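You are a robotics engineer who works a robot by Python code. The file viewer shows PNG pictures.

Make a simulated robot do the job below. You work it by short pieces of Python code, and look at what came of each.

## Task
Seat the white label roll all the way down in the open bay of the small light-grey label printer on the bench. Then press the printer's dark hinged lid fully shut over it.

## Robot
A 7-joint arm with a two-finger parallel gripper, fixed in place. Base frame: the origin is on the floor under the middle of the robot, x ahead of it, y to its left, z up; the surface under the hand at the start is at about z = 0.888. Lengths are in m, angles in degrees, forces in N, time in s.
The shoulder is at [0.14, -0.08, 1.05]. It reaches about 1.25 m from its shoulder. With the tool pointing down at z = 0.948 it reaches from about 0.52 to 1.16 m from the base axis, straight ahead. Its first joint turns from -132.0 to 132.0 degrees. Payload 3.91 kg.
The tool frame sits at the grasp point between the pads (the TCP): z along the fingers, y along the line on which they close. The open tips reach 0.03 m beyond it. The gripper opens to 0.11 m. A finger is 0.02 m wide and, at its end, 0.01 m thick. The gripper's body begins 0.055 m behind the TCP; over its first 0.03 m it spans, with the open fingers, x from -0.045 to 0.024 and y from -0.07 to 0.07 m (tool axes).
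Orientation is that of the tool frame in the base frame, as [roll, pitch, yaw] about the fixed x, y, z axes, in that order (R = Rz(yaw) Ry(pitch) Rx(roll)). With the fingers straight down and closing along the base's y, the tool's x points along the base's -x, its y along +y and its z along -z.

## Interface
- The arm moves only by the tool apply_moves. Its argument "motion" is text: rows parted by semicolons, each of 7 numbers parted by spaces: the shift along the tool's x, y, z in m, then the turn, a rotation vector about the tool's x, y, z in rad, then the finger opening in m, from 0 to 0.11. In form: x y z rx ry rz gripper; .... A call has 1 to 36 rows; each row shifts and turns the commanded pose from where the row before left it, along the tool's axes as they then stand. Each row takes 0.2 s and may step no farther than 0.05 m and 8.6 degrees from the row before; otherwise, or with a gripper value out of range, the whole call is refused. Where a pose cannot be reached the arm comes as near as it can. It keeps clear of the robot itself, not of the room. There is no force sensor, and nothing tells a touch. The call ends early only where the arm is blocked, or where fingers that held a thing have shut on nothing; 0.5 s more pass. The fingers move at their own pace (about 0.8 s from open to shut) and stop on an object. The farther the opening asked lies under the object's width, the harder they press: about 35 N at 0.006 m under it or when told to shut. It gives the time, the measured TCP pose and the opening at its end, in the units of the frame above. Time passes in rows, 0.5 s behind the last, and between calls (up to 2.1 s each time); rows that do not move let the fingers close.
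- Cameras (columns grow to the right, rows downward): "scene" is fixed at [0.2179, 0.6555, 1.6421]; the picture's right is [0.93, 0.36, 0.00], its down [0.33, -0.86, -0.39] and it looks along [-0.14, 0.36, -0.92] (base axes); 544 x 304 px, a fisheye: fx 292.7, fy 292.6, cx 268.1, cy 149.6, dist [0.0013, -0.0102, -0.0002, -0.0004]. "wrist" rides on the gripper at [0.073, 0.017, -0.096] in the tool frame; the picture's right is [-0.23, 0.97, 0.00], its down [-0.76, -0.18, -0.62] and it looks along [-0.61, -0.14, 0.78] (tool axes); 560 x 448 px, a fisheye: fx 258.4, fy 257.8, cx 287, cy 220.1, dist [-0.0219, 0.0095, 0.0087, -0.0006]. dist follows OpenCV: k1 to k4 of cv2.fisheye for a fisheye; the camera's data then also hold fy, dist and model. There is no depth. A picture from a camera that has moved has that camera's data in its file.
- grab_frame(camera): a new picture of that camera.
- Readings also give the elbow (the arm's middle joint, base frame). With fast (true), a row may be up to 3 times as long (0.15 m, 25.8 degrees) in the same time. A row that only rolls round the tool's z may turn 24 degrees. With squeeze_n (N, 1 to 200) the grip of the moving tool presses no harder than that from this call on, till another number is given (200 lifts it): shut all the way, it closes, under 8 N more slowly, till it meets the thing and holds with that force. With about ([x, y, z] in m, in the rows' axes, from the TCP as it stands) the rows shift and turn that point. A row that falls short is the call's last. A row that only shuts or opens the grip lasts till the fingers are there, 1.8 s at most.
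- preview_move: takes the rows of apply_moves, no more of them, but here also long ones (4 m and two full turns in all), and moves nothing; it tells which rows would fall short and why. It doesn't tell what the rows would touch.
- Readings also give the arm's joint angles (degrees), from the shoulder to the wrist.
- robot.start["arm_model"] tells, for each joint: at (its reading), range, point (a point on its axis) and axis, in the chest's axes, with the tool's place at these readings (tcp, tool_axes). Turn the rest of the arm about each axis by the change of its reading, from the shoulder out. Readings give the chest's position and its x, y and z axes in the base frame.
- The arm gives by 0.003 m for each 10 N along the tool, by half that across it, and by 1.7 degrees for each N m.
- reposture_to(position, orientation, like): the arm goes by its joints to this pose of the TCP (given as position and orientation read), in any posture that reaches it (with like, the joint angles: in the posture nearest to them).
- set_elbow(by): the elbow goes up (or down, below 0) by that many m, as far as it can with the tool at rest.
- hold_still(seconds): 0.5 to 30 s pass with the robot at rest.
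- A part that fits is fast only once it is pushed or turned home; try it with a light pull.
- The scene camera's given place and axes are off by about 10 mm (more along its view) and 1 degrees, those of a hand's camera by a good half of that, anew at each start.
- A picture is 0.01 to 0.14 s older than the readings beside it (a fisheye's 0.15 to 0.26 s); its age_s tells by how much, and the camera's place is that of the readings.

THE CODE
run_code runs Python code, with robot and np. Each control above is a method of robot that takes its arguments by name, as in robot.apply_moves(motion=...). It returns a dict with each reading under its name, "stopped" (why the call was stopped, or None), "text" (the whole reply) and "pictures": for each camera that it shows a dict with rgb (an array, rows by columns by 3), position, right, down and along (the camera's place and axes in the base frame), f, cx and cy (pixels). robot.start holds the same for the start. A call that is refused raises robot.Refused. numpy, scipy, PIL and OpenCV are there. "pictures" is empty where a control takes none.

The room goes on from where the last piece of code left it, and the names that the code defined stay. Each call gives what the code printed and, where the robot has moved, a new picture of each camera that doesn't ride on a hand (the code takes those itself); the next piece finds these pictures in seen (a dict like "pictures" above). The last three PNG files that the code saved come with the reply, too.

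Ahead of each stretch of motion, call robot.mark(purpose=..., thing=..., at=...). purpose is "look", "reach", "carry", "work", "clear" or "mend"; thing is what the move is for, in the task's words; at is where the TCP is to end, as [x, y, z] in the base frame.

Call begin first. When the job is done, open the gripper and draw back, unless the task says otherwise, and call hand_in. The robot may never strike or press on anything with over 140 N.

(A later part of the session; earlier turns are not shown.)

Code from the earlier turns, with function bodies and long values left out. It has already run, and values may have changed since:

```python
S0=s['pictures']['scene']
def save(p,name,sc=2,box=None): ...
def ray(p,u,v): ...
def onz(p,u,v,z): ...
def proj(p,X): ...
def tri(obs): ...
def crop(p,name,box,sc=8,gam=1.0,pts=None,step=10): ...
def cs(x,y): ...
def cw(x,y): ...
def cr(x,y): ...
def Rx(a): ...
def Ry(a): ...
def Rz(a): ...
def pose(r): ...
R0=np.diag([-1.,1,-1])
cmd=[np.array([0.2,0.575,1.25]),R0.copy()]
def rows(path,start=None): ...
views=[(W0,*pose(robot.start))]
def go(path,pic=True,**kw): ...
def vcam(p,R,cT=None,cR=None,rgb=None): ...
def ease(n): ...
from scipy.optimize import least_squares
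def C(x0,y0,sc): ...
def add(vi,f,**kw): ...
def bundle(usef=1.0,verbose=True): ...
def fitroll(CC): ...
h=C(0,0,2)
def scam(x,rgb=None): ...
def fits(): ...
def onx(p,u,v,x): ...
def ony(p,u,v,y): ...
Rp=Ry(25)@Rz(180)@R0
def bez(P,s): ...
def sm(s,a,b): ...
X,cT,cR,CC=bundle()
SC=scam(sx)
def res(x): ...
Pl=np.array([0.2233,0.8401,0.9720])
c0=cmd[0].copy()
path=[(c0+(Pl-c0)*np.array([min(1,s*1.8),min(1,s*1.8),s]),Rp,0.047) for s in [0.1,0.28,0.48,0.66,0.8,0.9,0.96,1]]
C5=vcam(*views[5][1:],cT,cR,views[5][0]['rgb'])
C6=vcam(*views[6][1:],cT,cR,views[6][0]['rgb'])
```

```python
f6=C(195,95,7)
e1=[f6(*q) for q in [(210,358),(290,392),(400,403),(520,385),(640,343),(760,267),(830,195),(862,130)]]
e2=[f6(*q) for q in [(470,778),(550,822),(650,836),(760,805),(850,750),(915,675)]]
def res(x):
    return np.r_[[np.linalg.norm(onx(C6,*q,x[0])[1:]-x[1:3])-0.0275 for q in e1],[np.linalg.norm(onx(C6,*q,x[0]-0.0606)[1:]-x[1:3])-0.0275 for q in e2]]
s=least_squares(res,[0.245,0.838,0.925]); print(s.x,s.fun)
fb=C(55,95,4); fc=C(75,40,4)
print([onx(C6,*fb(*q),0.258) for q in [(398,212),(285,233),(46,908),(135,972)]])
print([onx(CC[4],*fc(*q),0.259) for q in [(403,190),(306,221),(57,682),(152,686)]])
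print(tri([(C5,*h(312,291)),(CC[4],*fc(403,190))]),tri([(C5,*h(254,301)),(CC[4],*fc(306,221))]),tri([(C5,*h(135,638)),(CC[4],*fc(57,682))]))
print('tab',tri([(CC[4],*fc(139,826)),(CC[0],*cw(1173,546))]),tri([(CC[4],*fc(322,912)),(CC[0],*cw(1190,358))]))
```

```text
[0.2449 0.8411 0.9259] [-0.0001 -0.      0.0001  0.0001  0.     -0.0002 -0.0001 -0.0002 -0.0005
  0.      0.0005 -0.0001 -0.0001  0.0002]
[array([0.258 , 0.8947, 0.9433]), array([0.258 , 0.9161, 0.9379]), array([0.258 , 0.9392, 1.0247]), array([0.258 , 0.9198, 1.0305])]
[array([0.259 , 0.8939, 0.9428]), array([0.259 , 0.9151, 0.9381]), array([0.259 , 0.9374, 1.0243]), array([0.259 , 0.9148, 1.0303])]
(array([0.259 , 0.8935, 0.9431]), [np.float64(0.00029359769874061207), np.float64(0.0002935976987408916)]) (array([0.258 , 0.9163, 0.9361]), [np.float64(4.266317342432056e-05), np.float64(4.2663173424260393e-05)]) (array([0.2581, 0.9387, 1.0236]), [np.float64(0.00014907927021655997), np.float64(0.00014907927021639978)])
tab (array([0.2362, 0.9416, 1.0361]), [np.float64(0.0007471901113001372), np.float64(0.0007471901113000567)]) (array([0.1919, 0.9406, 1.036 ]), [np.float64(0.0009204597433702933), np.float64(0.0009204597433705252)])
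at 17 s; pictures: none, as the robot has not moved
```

```python
from scipy.interpolate import CubicSpline
print('plug',ony(SC,291,110,0.96),ony(SC,291,110,0.985))
print('wall',[onz(CC[4],*h(*q),0.888) for q in [(130,95),(200,185),(255,245)]])
print('wrist edge',[onz(SC,*q,1.158) for q in [(372,152),(395,165),(409,185)]])
xl=0.2143; g=0.08
def tcp_from_tip(t,R,g): return t-R@np.array([0,-g/2,0.03])
t0=cmd[0]+cmd[1]@np.array([0,-g/2,0.03])
wp=np.array([t0,[0.212,0.878,0.99],[0.213,0.888,1.03],[xl,0.912,1.05],[xl,0.94,1.051],[xl,0.952,1.035],[xl,0.951,1.012]])
d=np.r_[0,np.cumsum(np.linalg.norm(np.diff(wp,axis=0),axis=1))]; sp=CubicSpline(d/d[-1],wp,bc_type='natural')
Rd=Rz(180)@R0
pathA=[]
for s in [0.05,0.15,0.28,0.41,0.53,0.64,0.74,0.82,0.89,0.95,1.0]:
    k=sm(s,0.05,0.8); R=Rx(5*k)@Ry(25*(1-k))@Rd
    pathA.append((tcp_from_tip(sp(s),R,g),R,0.063 if s<0.3 else g)); print(sp(s),pathA[-1][0])
H=np.array([xl,0.8905,0.939])
def lidpt(th,u,n):
    a=np.radians(th); return H+u*np.array([0,-np.cos(a),np.sin(a)])+n*np.array([0,np.sin(a),np.cos(a)])
pathB=[]
for th in [108,102,95,87,78,69,60,51,42,33,25,18,12,8]:
    R=Rx(5*np.clip((th-60)/48,0,1))@Rd
    t=lidpt(th,0.083,0.025)
    if th==108: t[2]=1.012
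    pathB.append((tcp_from_tip(t,R,g),R,g)); print(th,t)
print(robot.preview_move(motion=rows(pathA+pathB))['text'])
```

```text
plug [0.1434 0.96   1.1419] [0.1371 0.985  1.1012]
wall [array([0.3217, 0.9893, 0.888 ]), array([0.2648, 0.9907, 0.888 ]), array([0.2192, 0.9887, 0.888 ])]
wrist edge [array([0.311 , 0.9203, 1.158 ]), array([0.3589, 0.9108, 1.158 ]), array([0.3931, 0.8825, 1.158 ])]
[0.2109 0.8793 0.9541] [0.2236 0.8393 0.9813]
[0.2116 0.878  0.9729] [0.2231 0.8378 1.0002]
[0.2122 0.8785 0.9978] [0.2216 0.8379 1.0253]
[0.2127 0.8839 1.022 ] [0.2195 0.8428 1.0495]
[0.2136 0.8966 1.0403] [0.2179 0.855  1.0676]
[0.2144 0.9151 1.0512] [0.2165 0.873  1.0781]
[0.2143 0.9344 1.0531] [0.215  0.8921 1.0797]
[0.2143 0.9469 1.045 ] [0.2143 0.9044 1.0714]
[0.2143 0.9525 1.0328] [0.2143 0.91   1.0592]
[0.2143 0.9526 1.0215] [0.2143 0.9102 1.0479]
[0.2143 0.951  1.012 ] [0.2143 0.9085 1.0384]
108 [0.2143 0.9399 1.012 ]
102 [0.2143 0.9322 1.015 ]
95 [0.2143 0.9226 1.0195]
87 [0.2143 0.9111 1.0232]
78 [0.2143 0.8977 1.0254]
69 [0.2143 0.8841 1.0254]
60 [0.2143 0.8707 1.0234]
51 [0.2143 0.8577 1.0192]
42 [0.2143 0.8455 1.0131]
33 [0.2143 0.8345 1.0052]
25 [0.2143 0.8258 0.9967]
18 [0.2143 0.8193 0.9884]
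12 [0.2143 0.8145 0.9807]
8 [0.2143 0.8118 0.9753]
every row is in reach
at 17 s; pictures: scene
```

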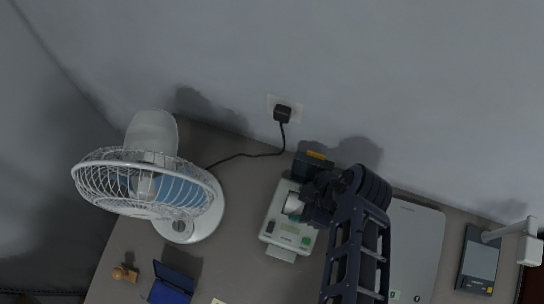

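```python
xl=0.218; H[0]=xl; lean=8
wp=np.array([t0,[0.213,0.878,0.99],[0.215,0.888,1.03],[xl,0.912,1.05],[xl,0.94,1.051],[xl,0.952,1.035],[xl,0.952,1.013]])
d=np.r_[0,np.cumsum(np.linalg.norm(np.diff(wp,axis=0),axis=1))]; sp=CubicSpline(d/d[-1],wp,bc_type='natural')
pathA=[]
for s in [0.05,0.15,0.28,0.41,0.53,0.64,0.74,0.82,0.89,0.95,1.0]:
    k=sm(s,0.05,0.8); R=Rx(lean*k)@Ry(25*(1-k))@Rd
    pathA.append((tcp_from_tip(sp(s),R,g),R,0.063 if s<0.3 else g))
robot.mark(purpose='reach',thing="printer's dark hinged lid",at=list(pathA[-1][0]))
r=go(pathA)
save(views[-1][0],'w.png',2)
```

```text
t: 19.5
position: [0.2184, 0.9092, 1.0368]
orientation: [-172.1, -0.1, -0.1]
finger_gap: 0.0803
joint angles: [-75.4, 56.9, 25.0, 49.6, -22.1, 69.1, -85.0]
elbow: [0.2426, 0.3851, 1.312]
joints allow a turn about the tool's z of: [280.0, -90.0]
chest position: [0.1409, -0.0002, 1.05]
chest axes: [[1.0, 0.0, 0.0], [0.0, 1.0, -0.0001], [0.0, 0.0001, 1.0]]
stopped None err [ 0.0004  0.001  -0.0003] [-0.1001 -0.0999 -0.1001]
at 20 s; pictures: scene, w.png
```

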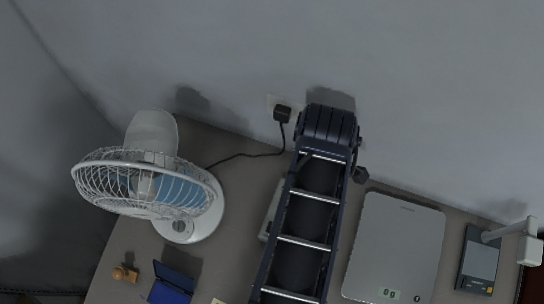

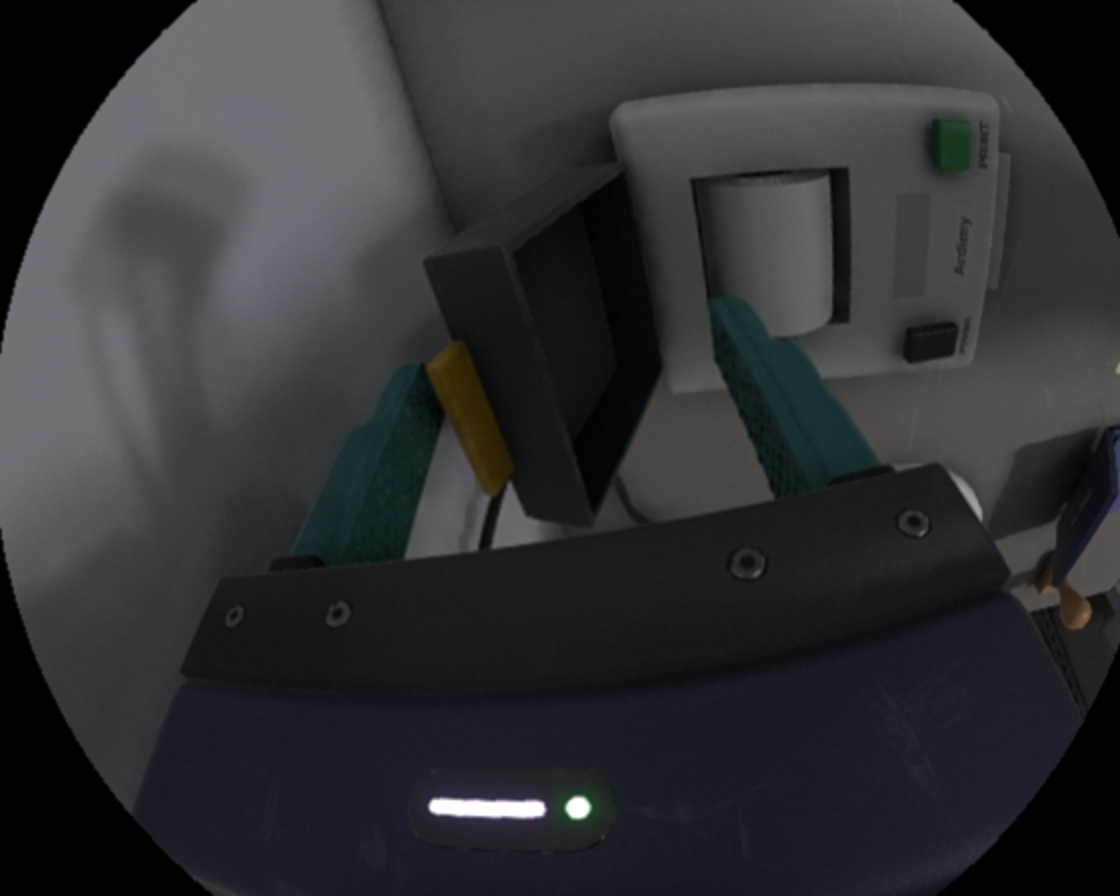

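```python
pathB=[]
for th in [109,102,94,85,76,67,58,49,40,31,23,16,10,5,2]:
    R=Rx(lean*np.clip((th-72)/37,0,1))@Rd
    t=lidpt(th,0.083+0.003*np.clip((50-th)/50,0,1),0.025)
    if th==109: t[2]=1.0125
    pathB.append((tcp_from_tip(t,R,g),R,g))
for z in (0.963,0.960,0.957):
    pathB.append((tcp_from_tip(np.array([xl,0.8045,z]),Rd,g),Rd,g))
robot.mark(purpose='work',thing="printer's dark hinged lid",at=list(pathB[-1][0]))
r=go(pathB)
save(views[-1][0],'w.png',2)
crop(views[-1][0],'a.png',(40,20,360,290),4,0.55,step=20)
```

```text
t: 23.4
position: [0.2184, 0.766, 0.9961]
orientation: [-178.9, 0.0, -0.1]
finger_gap: 0.0799
joint angles: [-68.9, 44.7, 26.0, 79.1, -20.8, 59.9, -81.4]
elbow: [0.2693, 0.3078, 1.4048]
joints allow a turn about the tool's z of: [300.0, -110.0]
chest position: [0.1408, -0.0006, 1.05]
chest axes: [[1.0, 0.0, 0.0001], [0.0, 1.0, 0.0003], [-0.0001, -0.0003, 1.0]]
stopped None err [0.0004 0.0015 0.0091] [ 1.1   -0.001 -0.1  ]
at 23 s; pictures: scene, w.png, a.png
```

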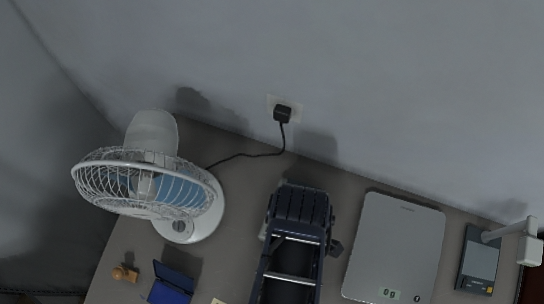

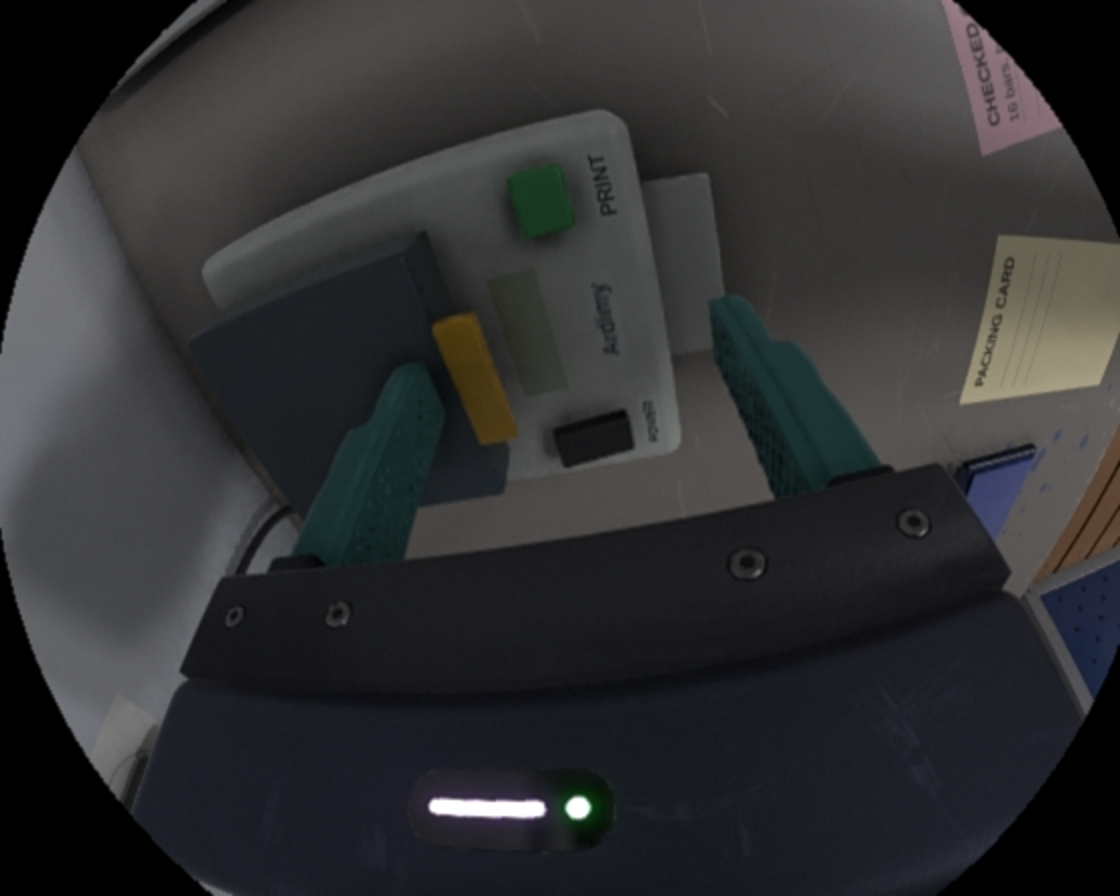

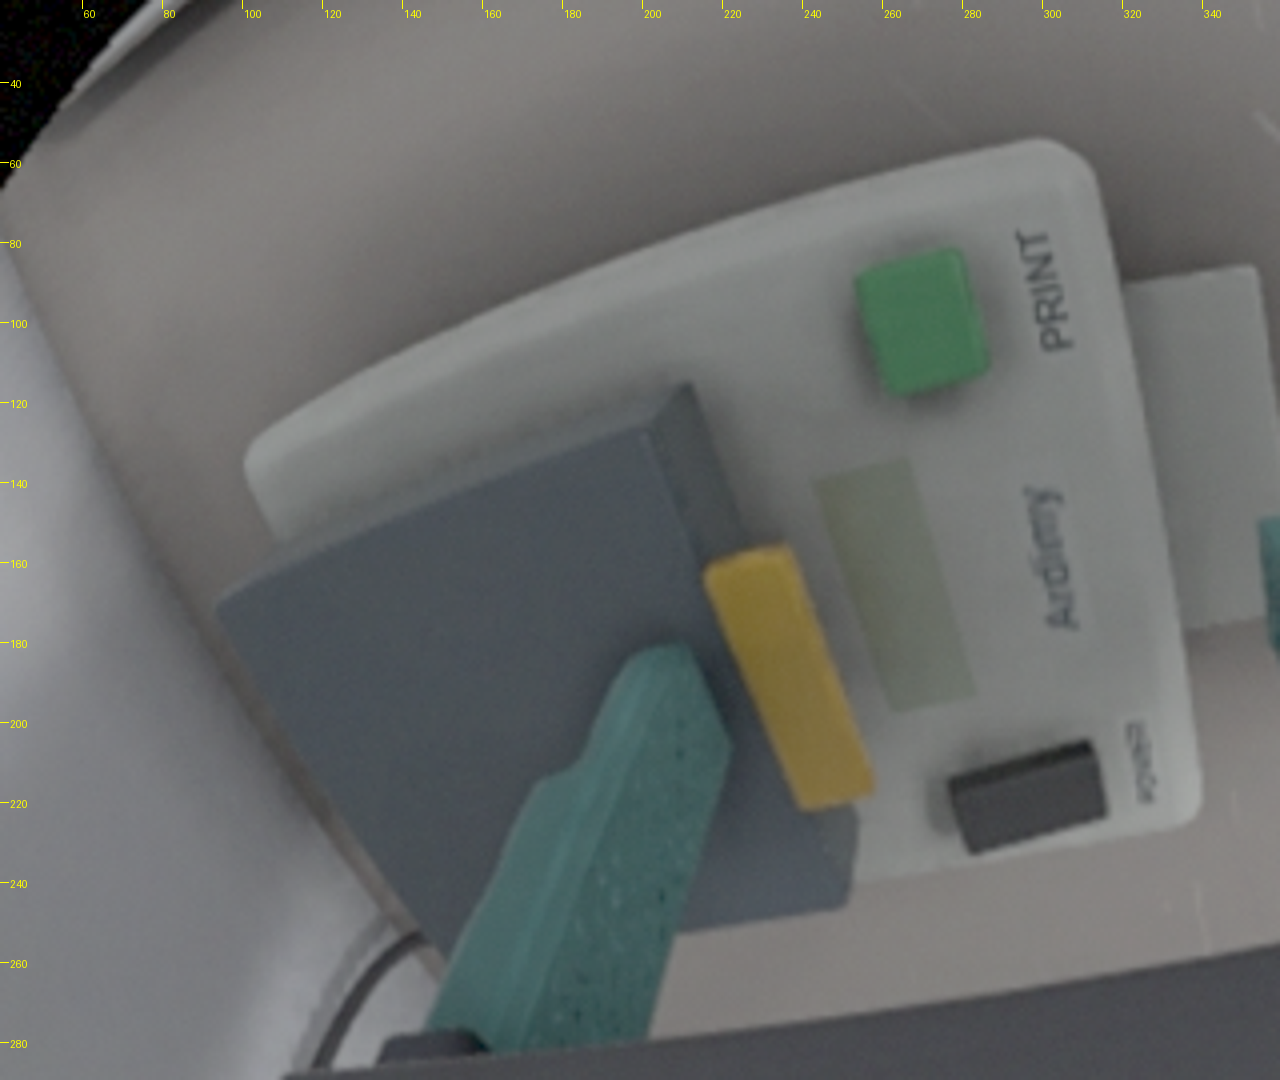

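```python
C8=vcam(*views[-1][1:],cT,cR,views[-1][0]['rgb']); C7=vcam(*views[-2][1:],cT,cR,views[-2][0]['rgb'])
f8=C(40,20,4)
print('lcd',[onz(C8,*f8(*q),0.9392) for q in [(813,480),(908,458),(977,692),(890,712)]])
print('lcd6',[onz(C6,*h(*q),0.9392) for q in [(753,242),(809,236),(791,338),(745,345)]])
for xx in (0.257,0.258,0.259): print([onx(C8,*f8(*q),xx) for q in [(692,381),(645,428),(213,603)]])
print('far',[onx(C8,*f8(*q),0.1703) for q in [(860,822),(846,908)]])
for z in (0.962,0.965,0.968): print(z,[onz(C8,*f8(*q),z) for q in [(645,428),(213,603),(846,908),(703,567),(789,543),(877,795),(800,813)]])
for z in (0.9395,0.942,0.945): print(z,[onz(C8,*f8(*q),z) for q in [(692,381),(860,822)]])
print('open lid',[onz(C7,*h(*q),z) for q,z in [((423,261),1.024),((503,246),1.030),((592,527),1.030),((528,517),1.024)]])
crop(C8,'a.png',(85,100,235,190),8,0.5)
```

```text
lcd [array([0.2375, 0.789 , 0.9392]), array([0.2372, 0.7734, 0.9392]), array([0.1922, 0.7733, 0.9392]), array([0.1917, 0.7895, 0.9392])]
lcd6 [array([0.2361, 0.7876, 0.9392]), array([0.2357, 0.7719, 0.9392]), array([0.1908, 0.771 , 0.9392]), array([0.1913, 0.787 , 0.9392])]
[array([0.257 , 0.8061, 0.9284]), array([0.257 , 0.8066, 0.9532]), array([0.257 , 0.9059, 0.9514])]
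[array([0.258 , 0.8042, 0.9338]), array([0.258 , 0.8046, 0.9578]), array([0.258 , 0.9007, 0.956 ])]
[array([0.259 , 0.8023, 0.9393]), array([0.259 , 0.8027, 0.9624]), array([0.259 , 0.8954, 0.9607])]
far [array([0.1703, 0.8017, 0.9418]), array([0.1703, 0.8018, 0.9652])]
0.962 [array([0.2589, 0.8028, 0.962 ]), array([0.2593, 0.894 , 0.962 ]), array([0.1674, 0.8032, 0.962 ]), array([0.2365, 0.8024, 0.962 ]), array([0.2367, 0.789 , 0.962 ]), array([0.1908, 0.79  , 0.962 ]), array([0.1901, 0.8037, 0.962 ])]
0.965 [array([0.2596, 0.8016, 0.965 ]), array([0.2599, 0.8906, 0.965 ]), array([0.1701, 0.8019, 0.965 ]), array([0.2377, 0.8012, 0.965 ]), array([0.2379, 0.7881, 0.965 ]), array([0.193, 0.789, 0.965]), array([0.1923, 0.8024, 0.965 ])]
0.968 [array([0.2602, 0.8003, 0.968 ]), array([0.2606, 0.8873, 0.968 ]), array([0.1729, 0.8006, 0.968 ]), array([0.2389, 0.7999, 0.968 ]), array([0.239 , 0.7871, 0.968 ]), array([0.1952, 0.788 , 0.968 ]), array([0.1946, 0.8011, 0.968 ])]
0.9395 [array([0.259 , 0.8022, 0.9395]), array([0.1686, 0.8025, 0.9395])]
0.942 [array([0.2595, 0.8013, 0.942 ]), array([0.1705, 0.8016, 0.942 ])]
0.945 [array([0.2601, 0.8002, 0.945 ]), array([0.1728, 0.8005, 0.945 ])]
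open lid [array([0.2597, 0.9359, 1.024 ]), array([0.26 , 0.914, 1.03 ]), array([0.1727, 0.9141, 1.03  ]), array([0.1726, 0.9357, 1.024 ])]
at 23 s; pictures: a.png
```

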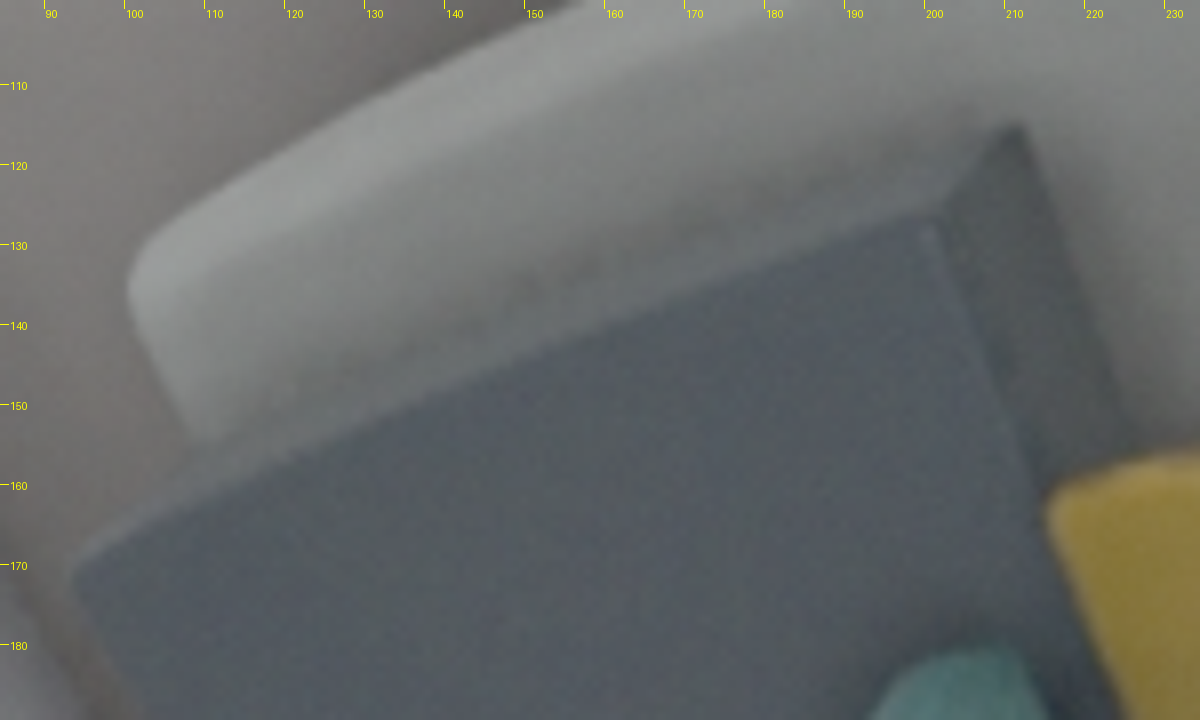

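```python
c0=cmd[0].copy()
robot.mark(purpose='work',thing="printer's dark hinged lid",at=list(c0-[0,0,0.005]))
r=go([(c0-[0,0,0.0025],Rd,g),(c0-[0,0,0.005],Rd,g)])
for v in views[-2:]: print('tip',v[1]+v[2]@np.array([0,-g/2-0.003,0.03]))
crop(views[-1][0],'a.png',(40,20,360,290),4,0.55,step=20)
```

```text
t: 23.9
position: [0.2184, 0.7659, 0.9956]
orientation: [-178.4, -0.1, -0.1]
finger_gap: 0.0799
joint angles: [-68.8, 44.5, 26.0, 79.6, -21.0, 59.0, -81.2]
elbow: [0.2687, 0.3071, 1.4083]
joints allow a turn about the tool's z of: [300.0, -110.0]
chest position: [0.1408, -0.0008, 1.05]
chest axes: [[1.0, 0.0, 0.0001], [0.0, 1.0, 0.0006], [-0.0001, -0.0006, 1.0]]
stopped None err [0.0004 0.0014 0.0136] [ 1.5999 -0.1014 -0.0986]
tip [0.2185 0.8096 0.9669]
tip [0.2185 0.8097 0.9668]
at 24 s; pictures: scene, a.png
```

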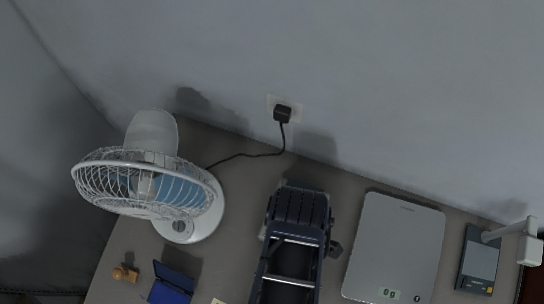

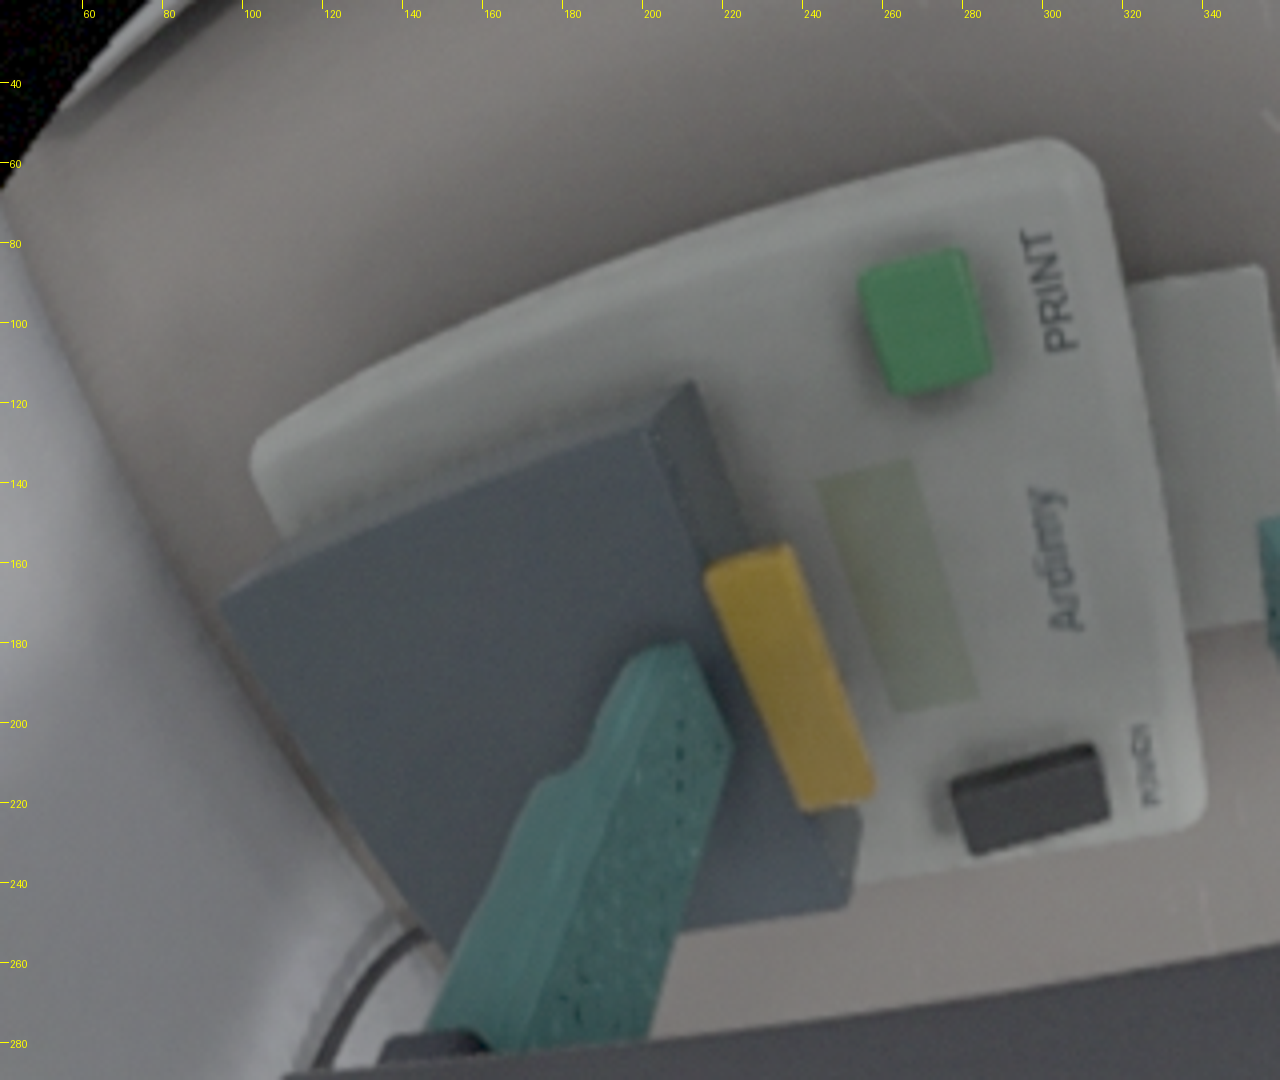

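```python
c0=cmd[0].copy(); E=np.array([0.30,0.79,1.075]); Re=Ry(28)@Rd
print(proj(vcam(E,Re,cT,cR),np.array([[0.26,0.80,0.94],[0.26,0.89,0.94],[0.26,0.89,0.966],[0.17,0.80,0.966],[0.17,0.89,0.966]])))
path=[]
for s in ease(9):
    path.append((bez([c0,c0+[0,0,0.06],c0+[0.01,0,0.085],E],s),Ry(28*sm(s,0.25,1))@Rd,g if s<0.3 else 0.11))
robot.mark(purpose='clear',thing="printer's dark hinged lid",at=list(E))
r=go(path)
save(views[-1][0],'w.png',2)
crop(views[-1][0],'a.png',(180,140,370,280),7,0.55)
```

```text
[[265.2095  97.1345]
 [177.4816 124.6613]
 [173.6924 144.0352]
 [288.0981 172.5569]
 [213.82   189.7034]]
t: 26.3
position: [0.3, 0.7908, 1.075]
orientation: [-179.9, 28.1, 0.0]
finger_gap: 0.11
joint angles: [-54.8, 51.6, 38.3, 63.8, -1.2, 75.6, -97.7]
elbow: [0.3746, 0.2982, 1.3577]
joints allow a turn about the tool's z of: [290.0, -100.0]
chest position: [0.1409, -0.0002, 1.05]
chest axes: [[1.0, 0.0, 0.0], [0.0, 1.0, 0.0], [0.0, 0.0, 1.0]]
stopped None err [0.     0.0008 0.    ] [ 0.0883  0.1    -0.047 ]
at 26 s; pictures: scene, w.png, a.png
```

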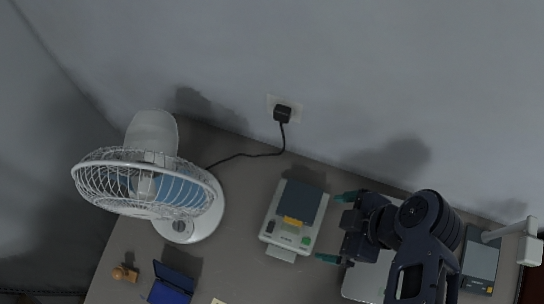

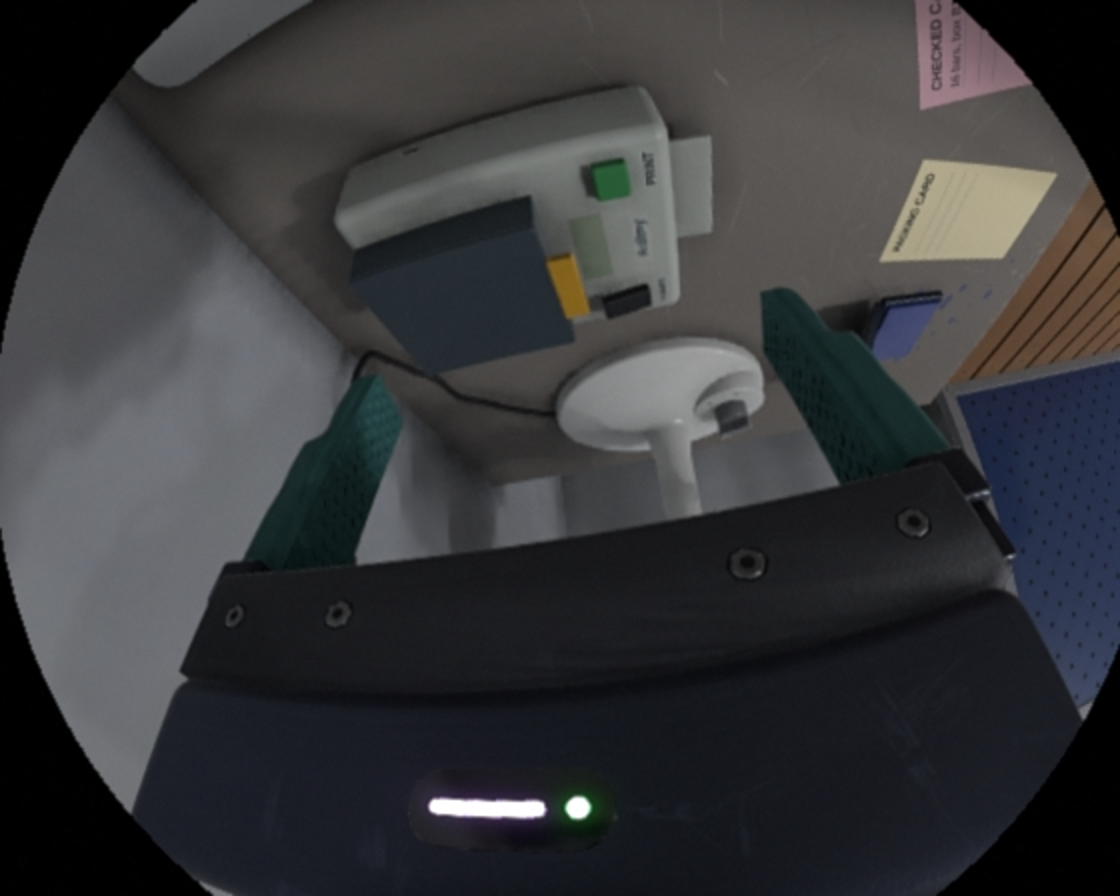

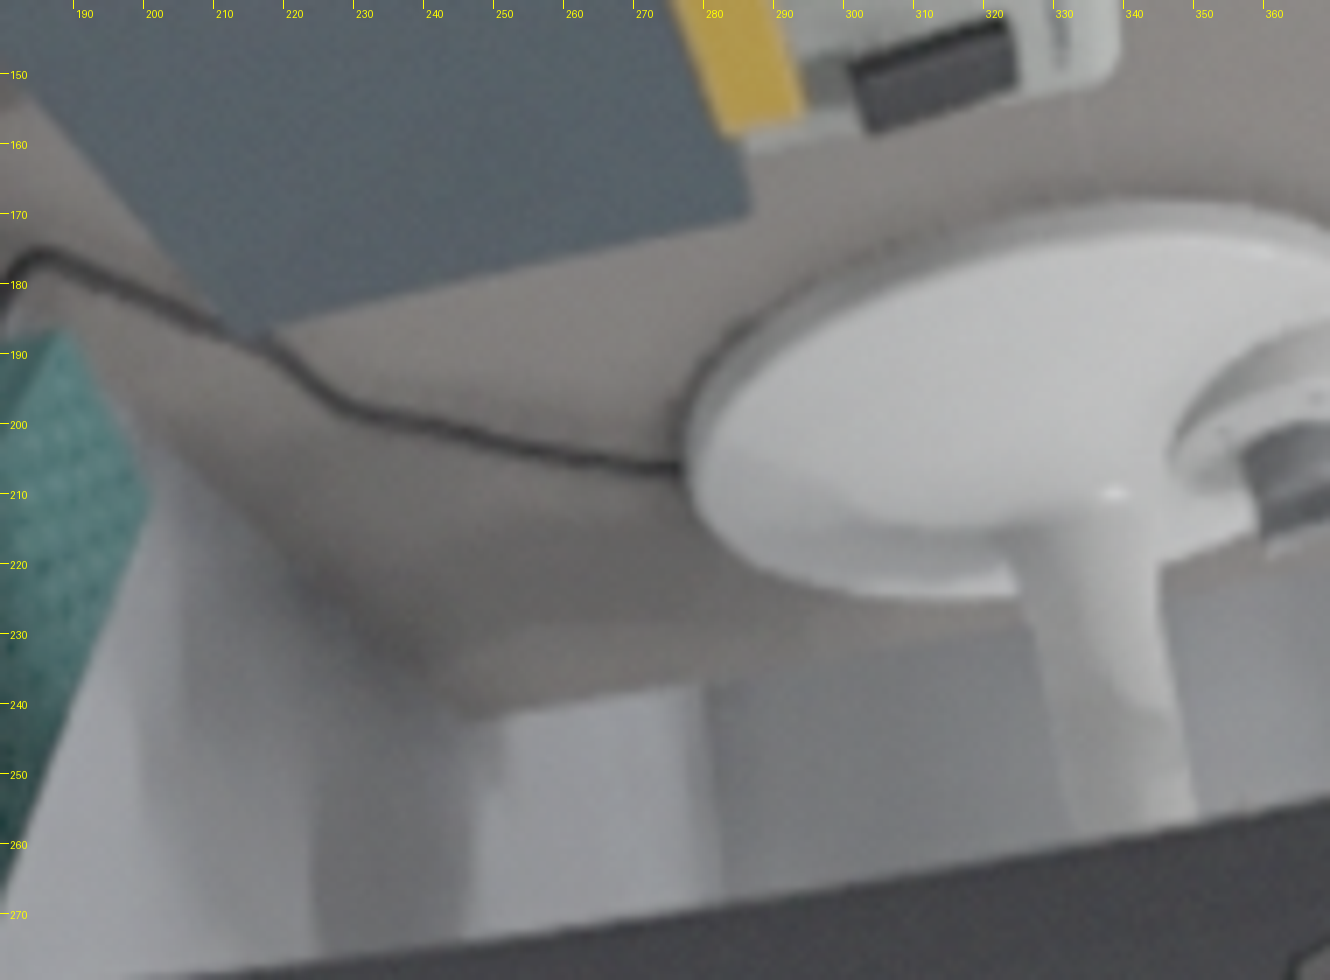

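```python
C9=vcam(*views[-1][1:],cT,cR,views[-1][0]['rgb'])
f9=C(180,140,7)
print([onx(C9,*f9(*q),0.1715) for q in [(752,214),(243,337)]])
print([onx(C9,*h(*q),0.2595) for q in [(531,195),(356,250),(535,228),(348,286)]])
crop(C9,'a.png',(160,35,365,200),6,0.55)
S9=robot.grab_frame(camera='scene')['pictures']['scene']
save(np.vstack([S0['rgb'][90:],S9['rgb'][90:]]),'s.png',2)
```

```text
[array([0.1715, 0.8018, 0.9638]), array([0.1715, 0.8898, 0.9647])]
[array([0.2595, 0.8013, 0.9394]), array([0.2595, 0.8914, 0.9395]), array([0.2595, 0.801 , 0.9628]), array([0.2595, 0.8919, 0.9636])]
at 26 s; pictures: a.png, s.png
```

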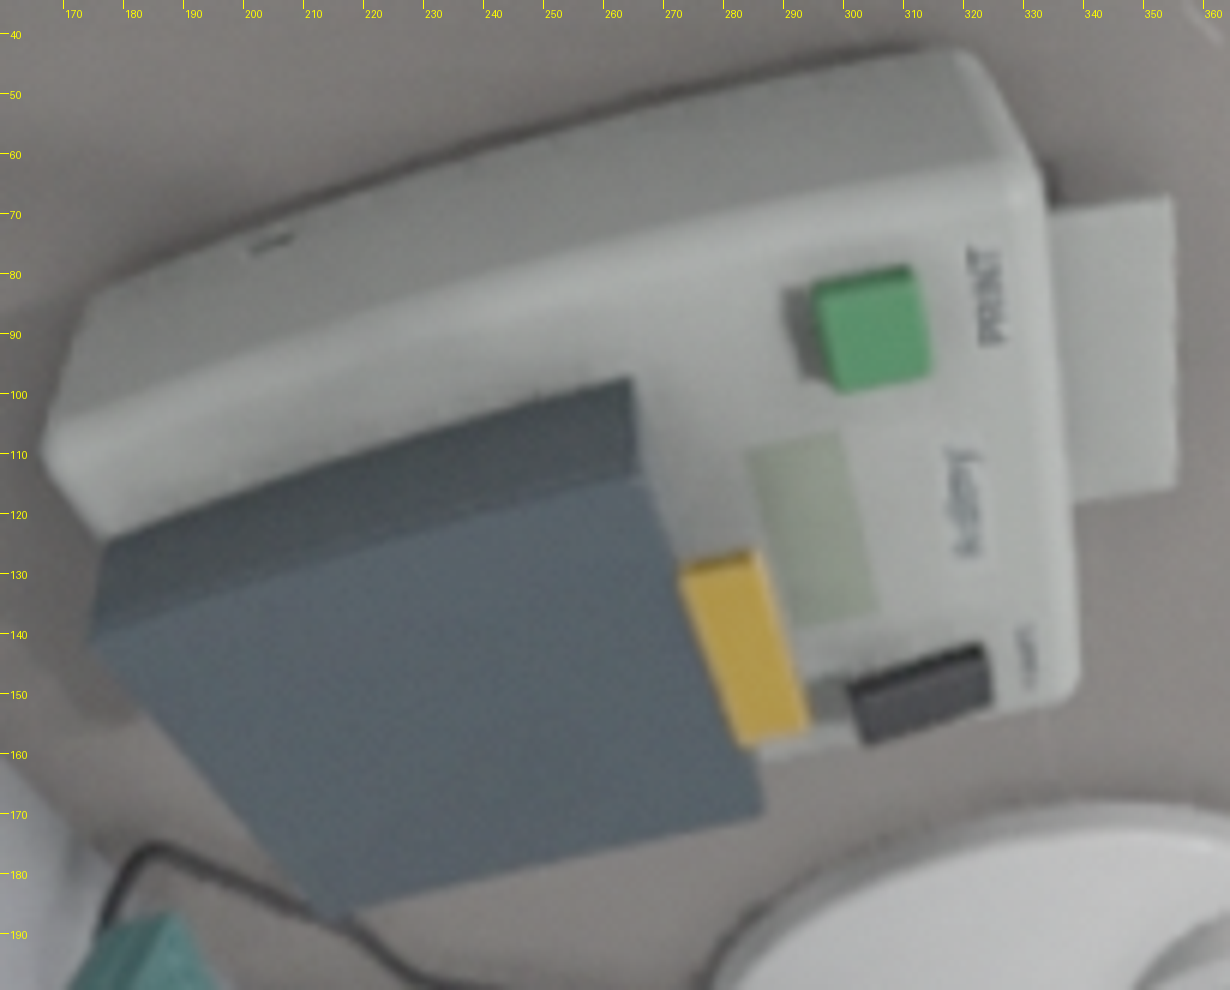

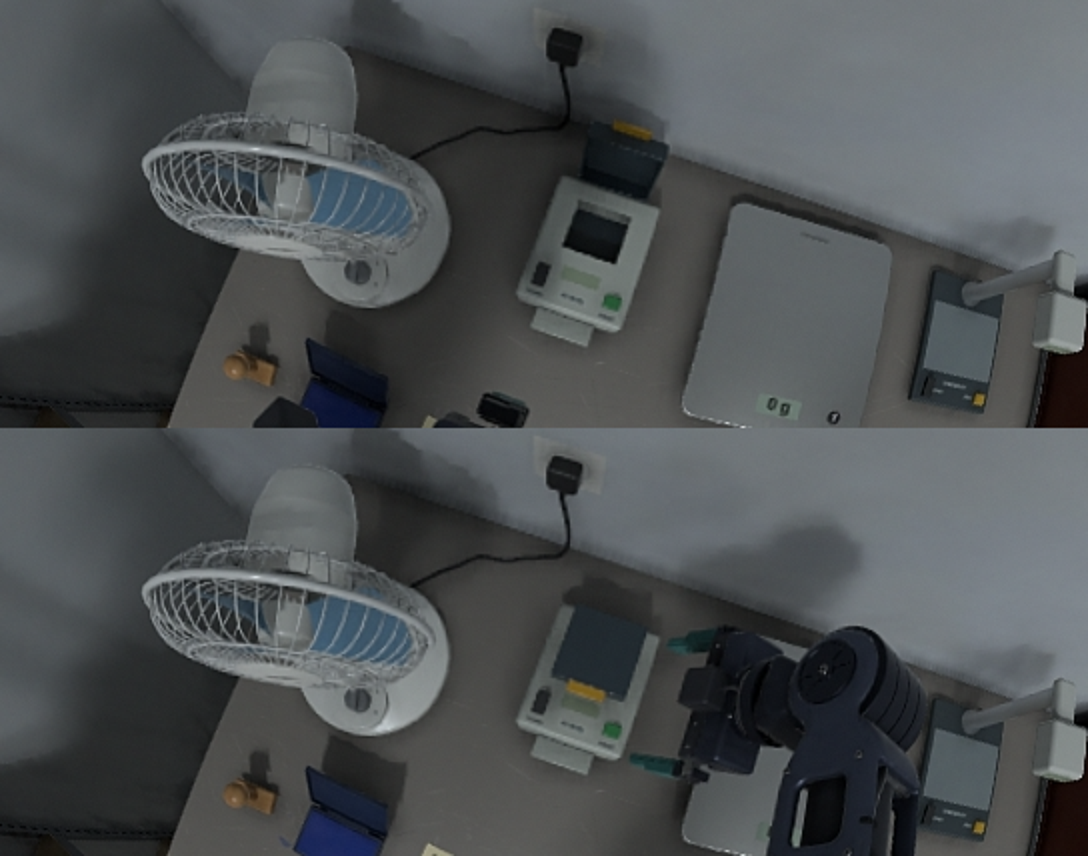

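Request:
hand_in()

```text
Handed in.
```

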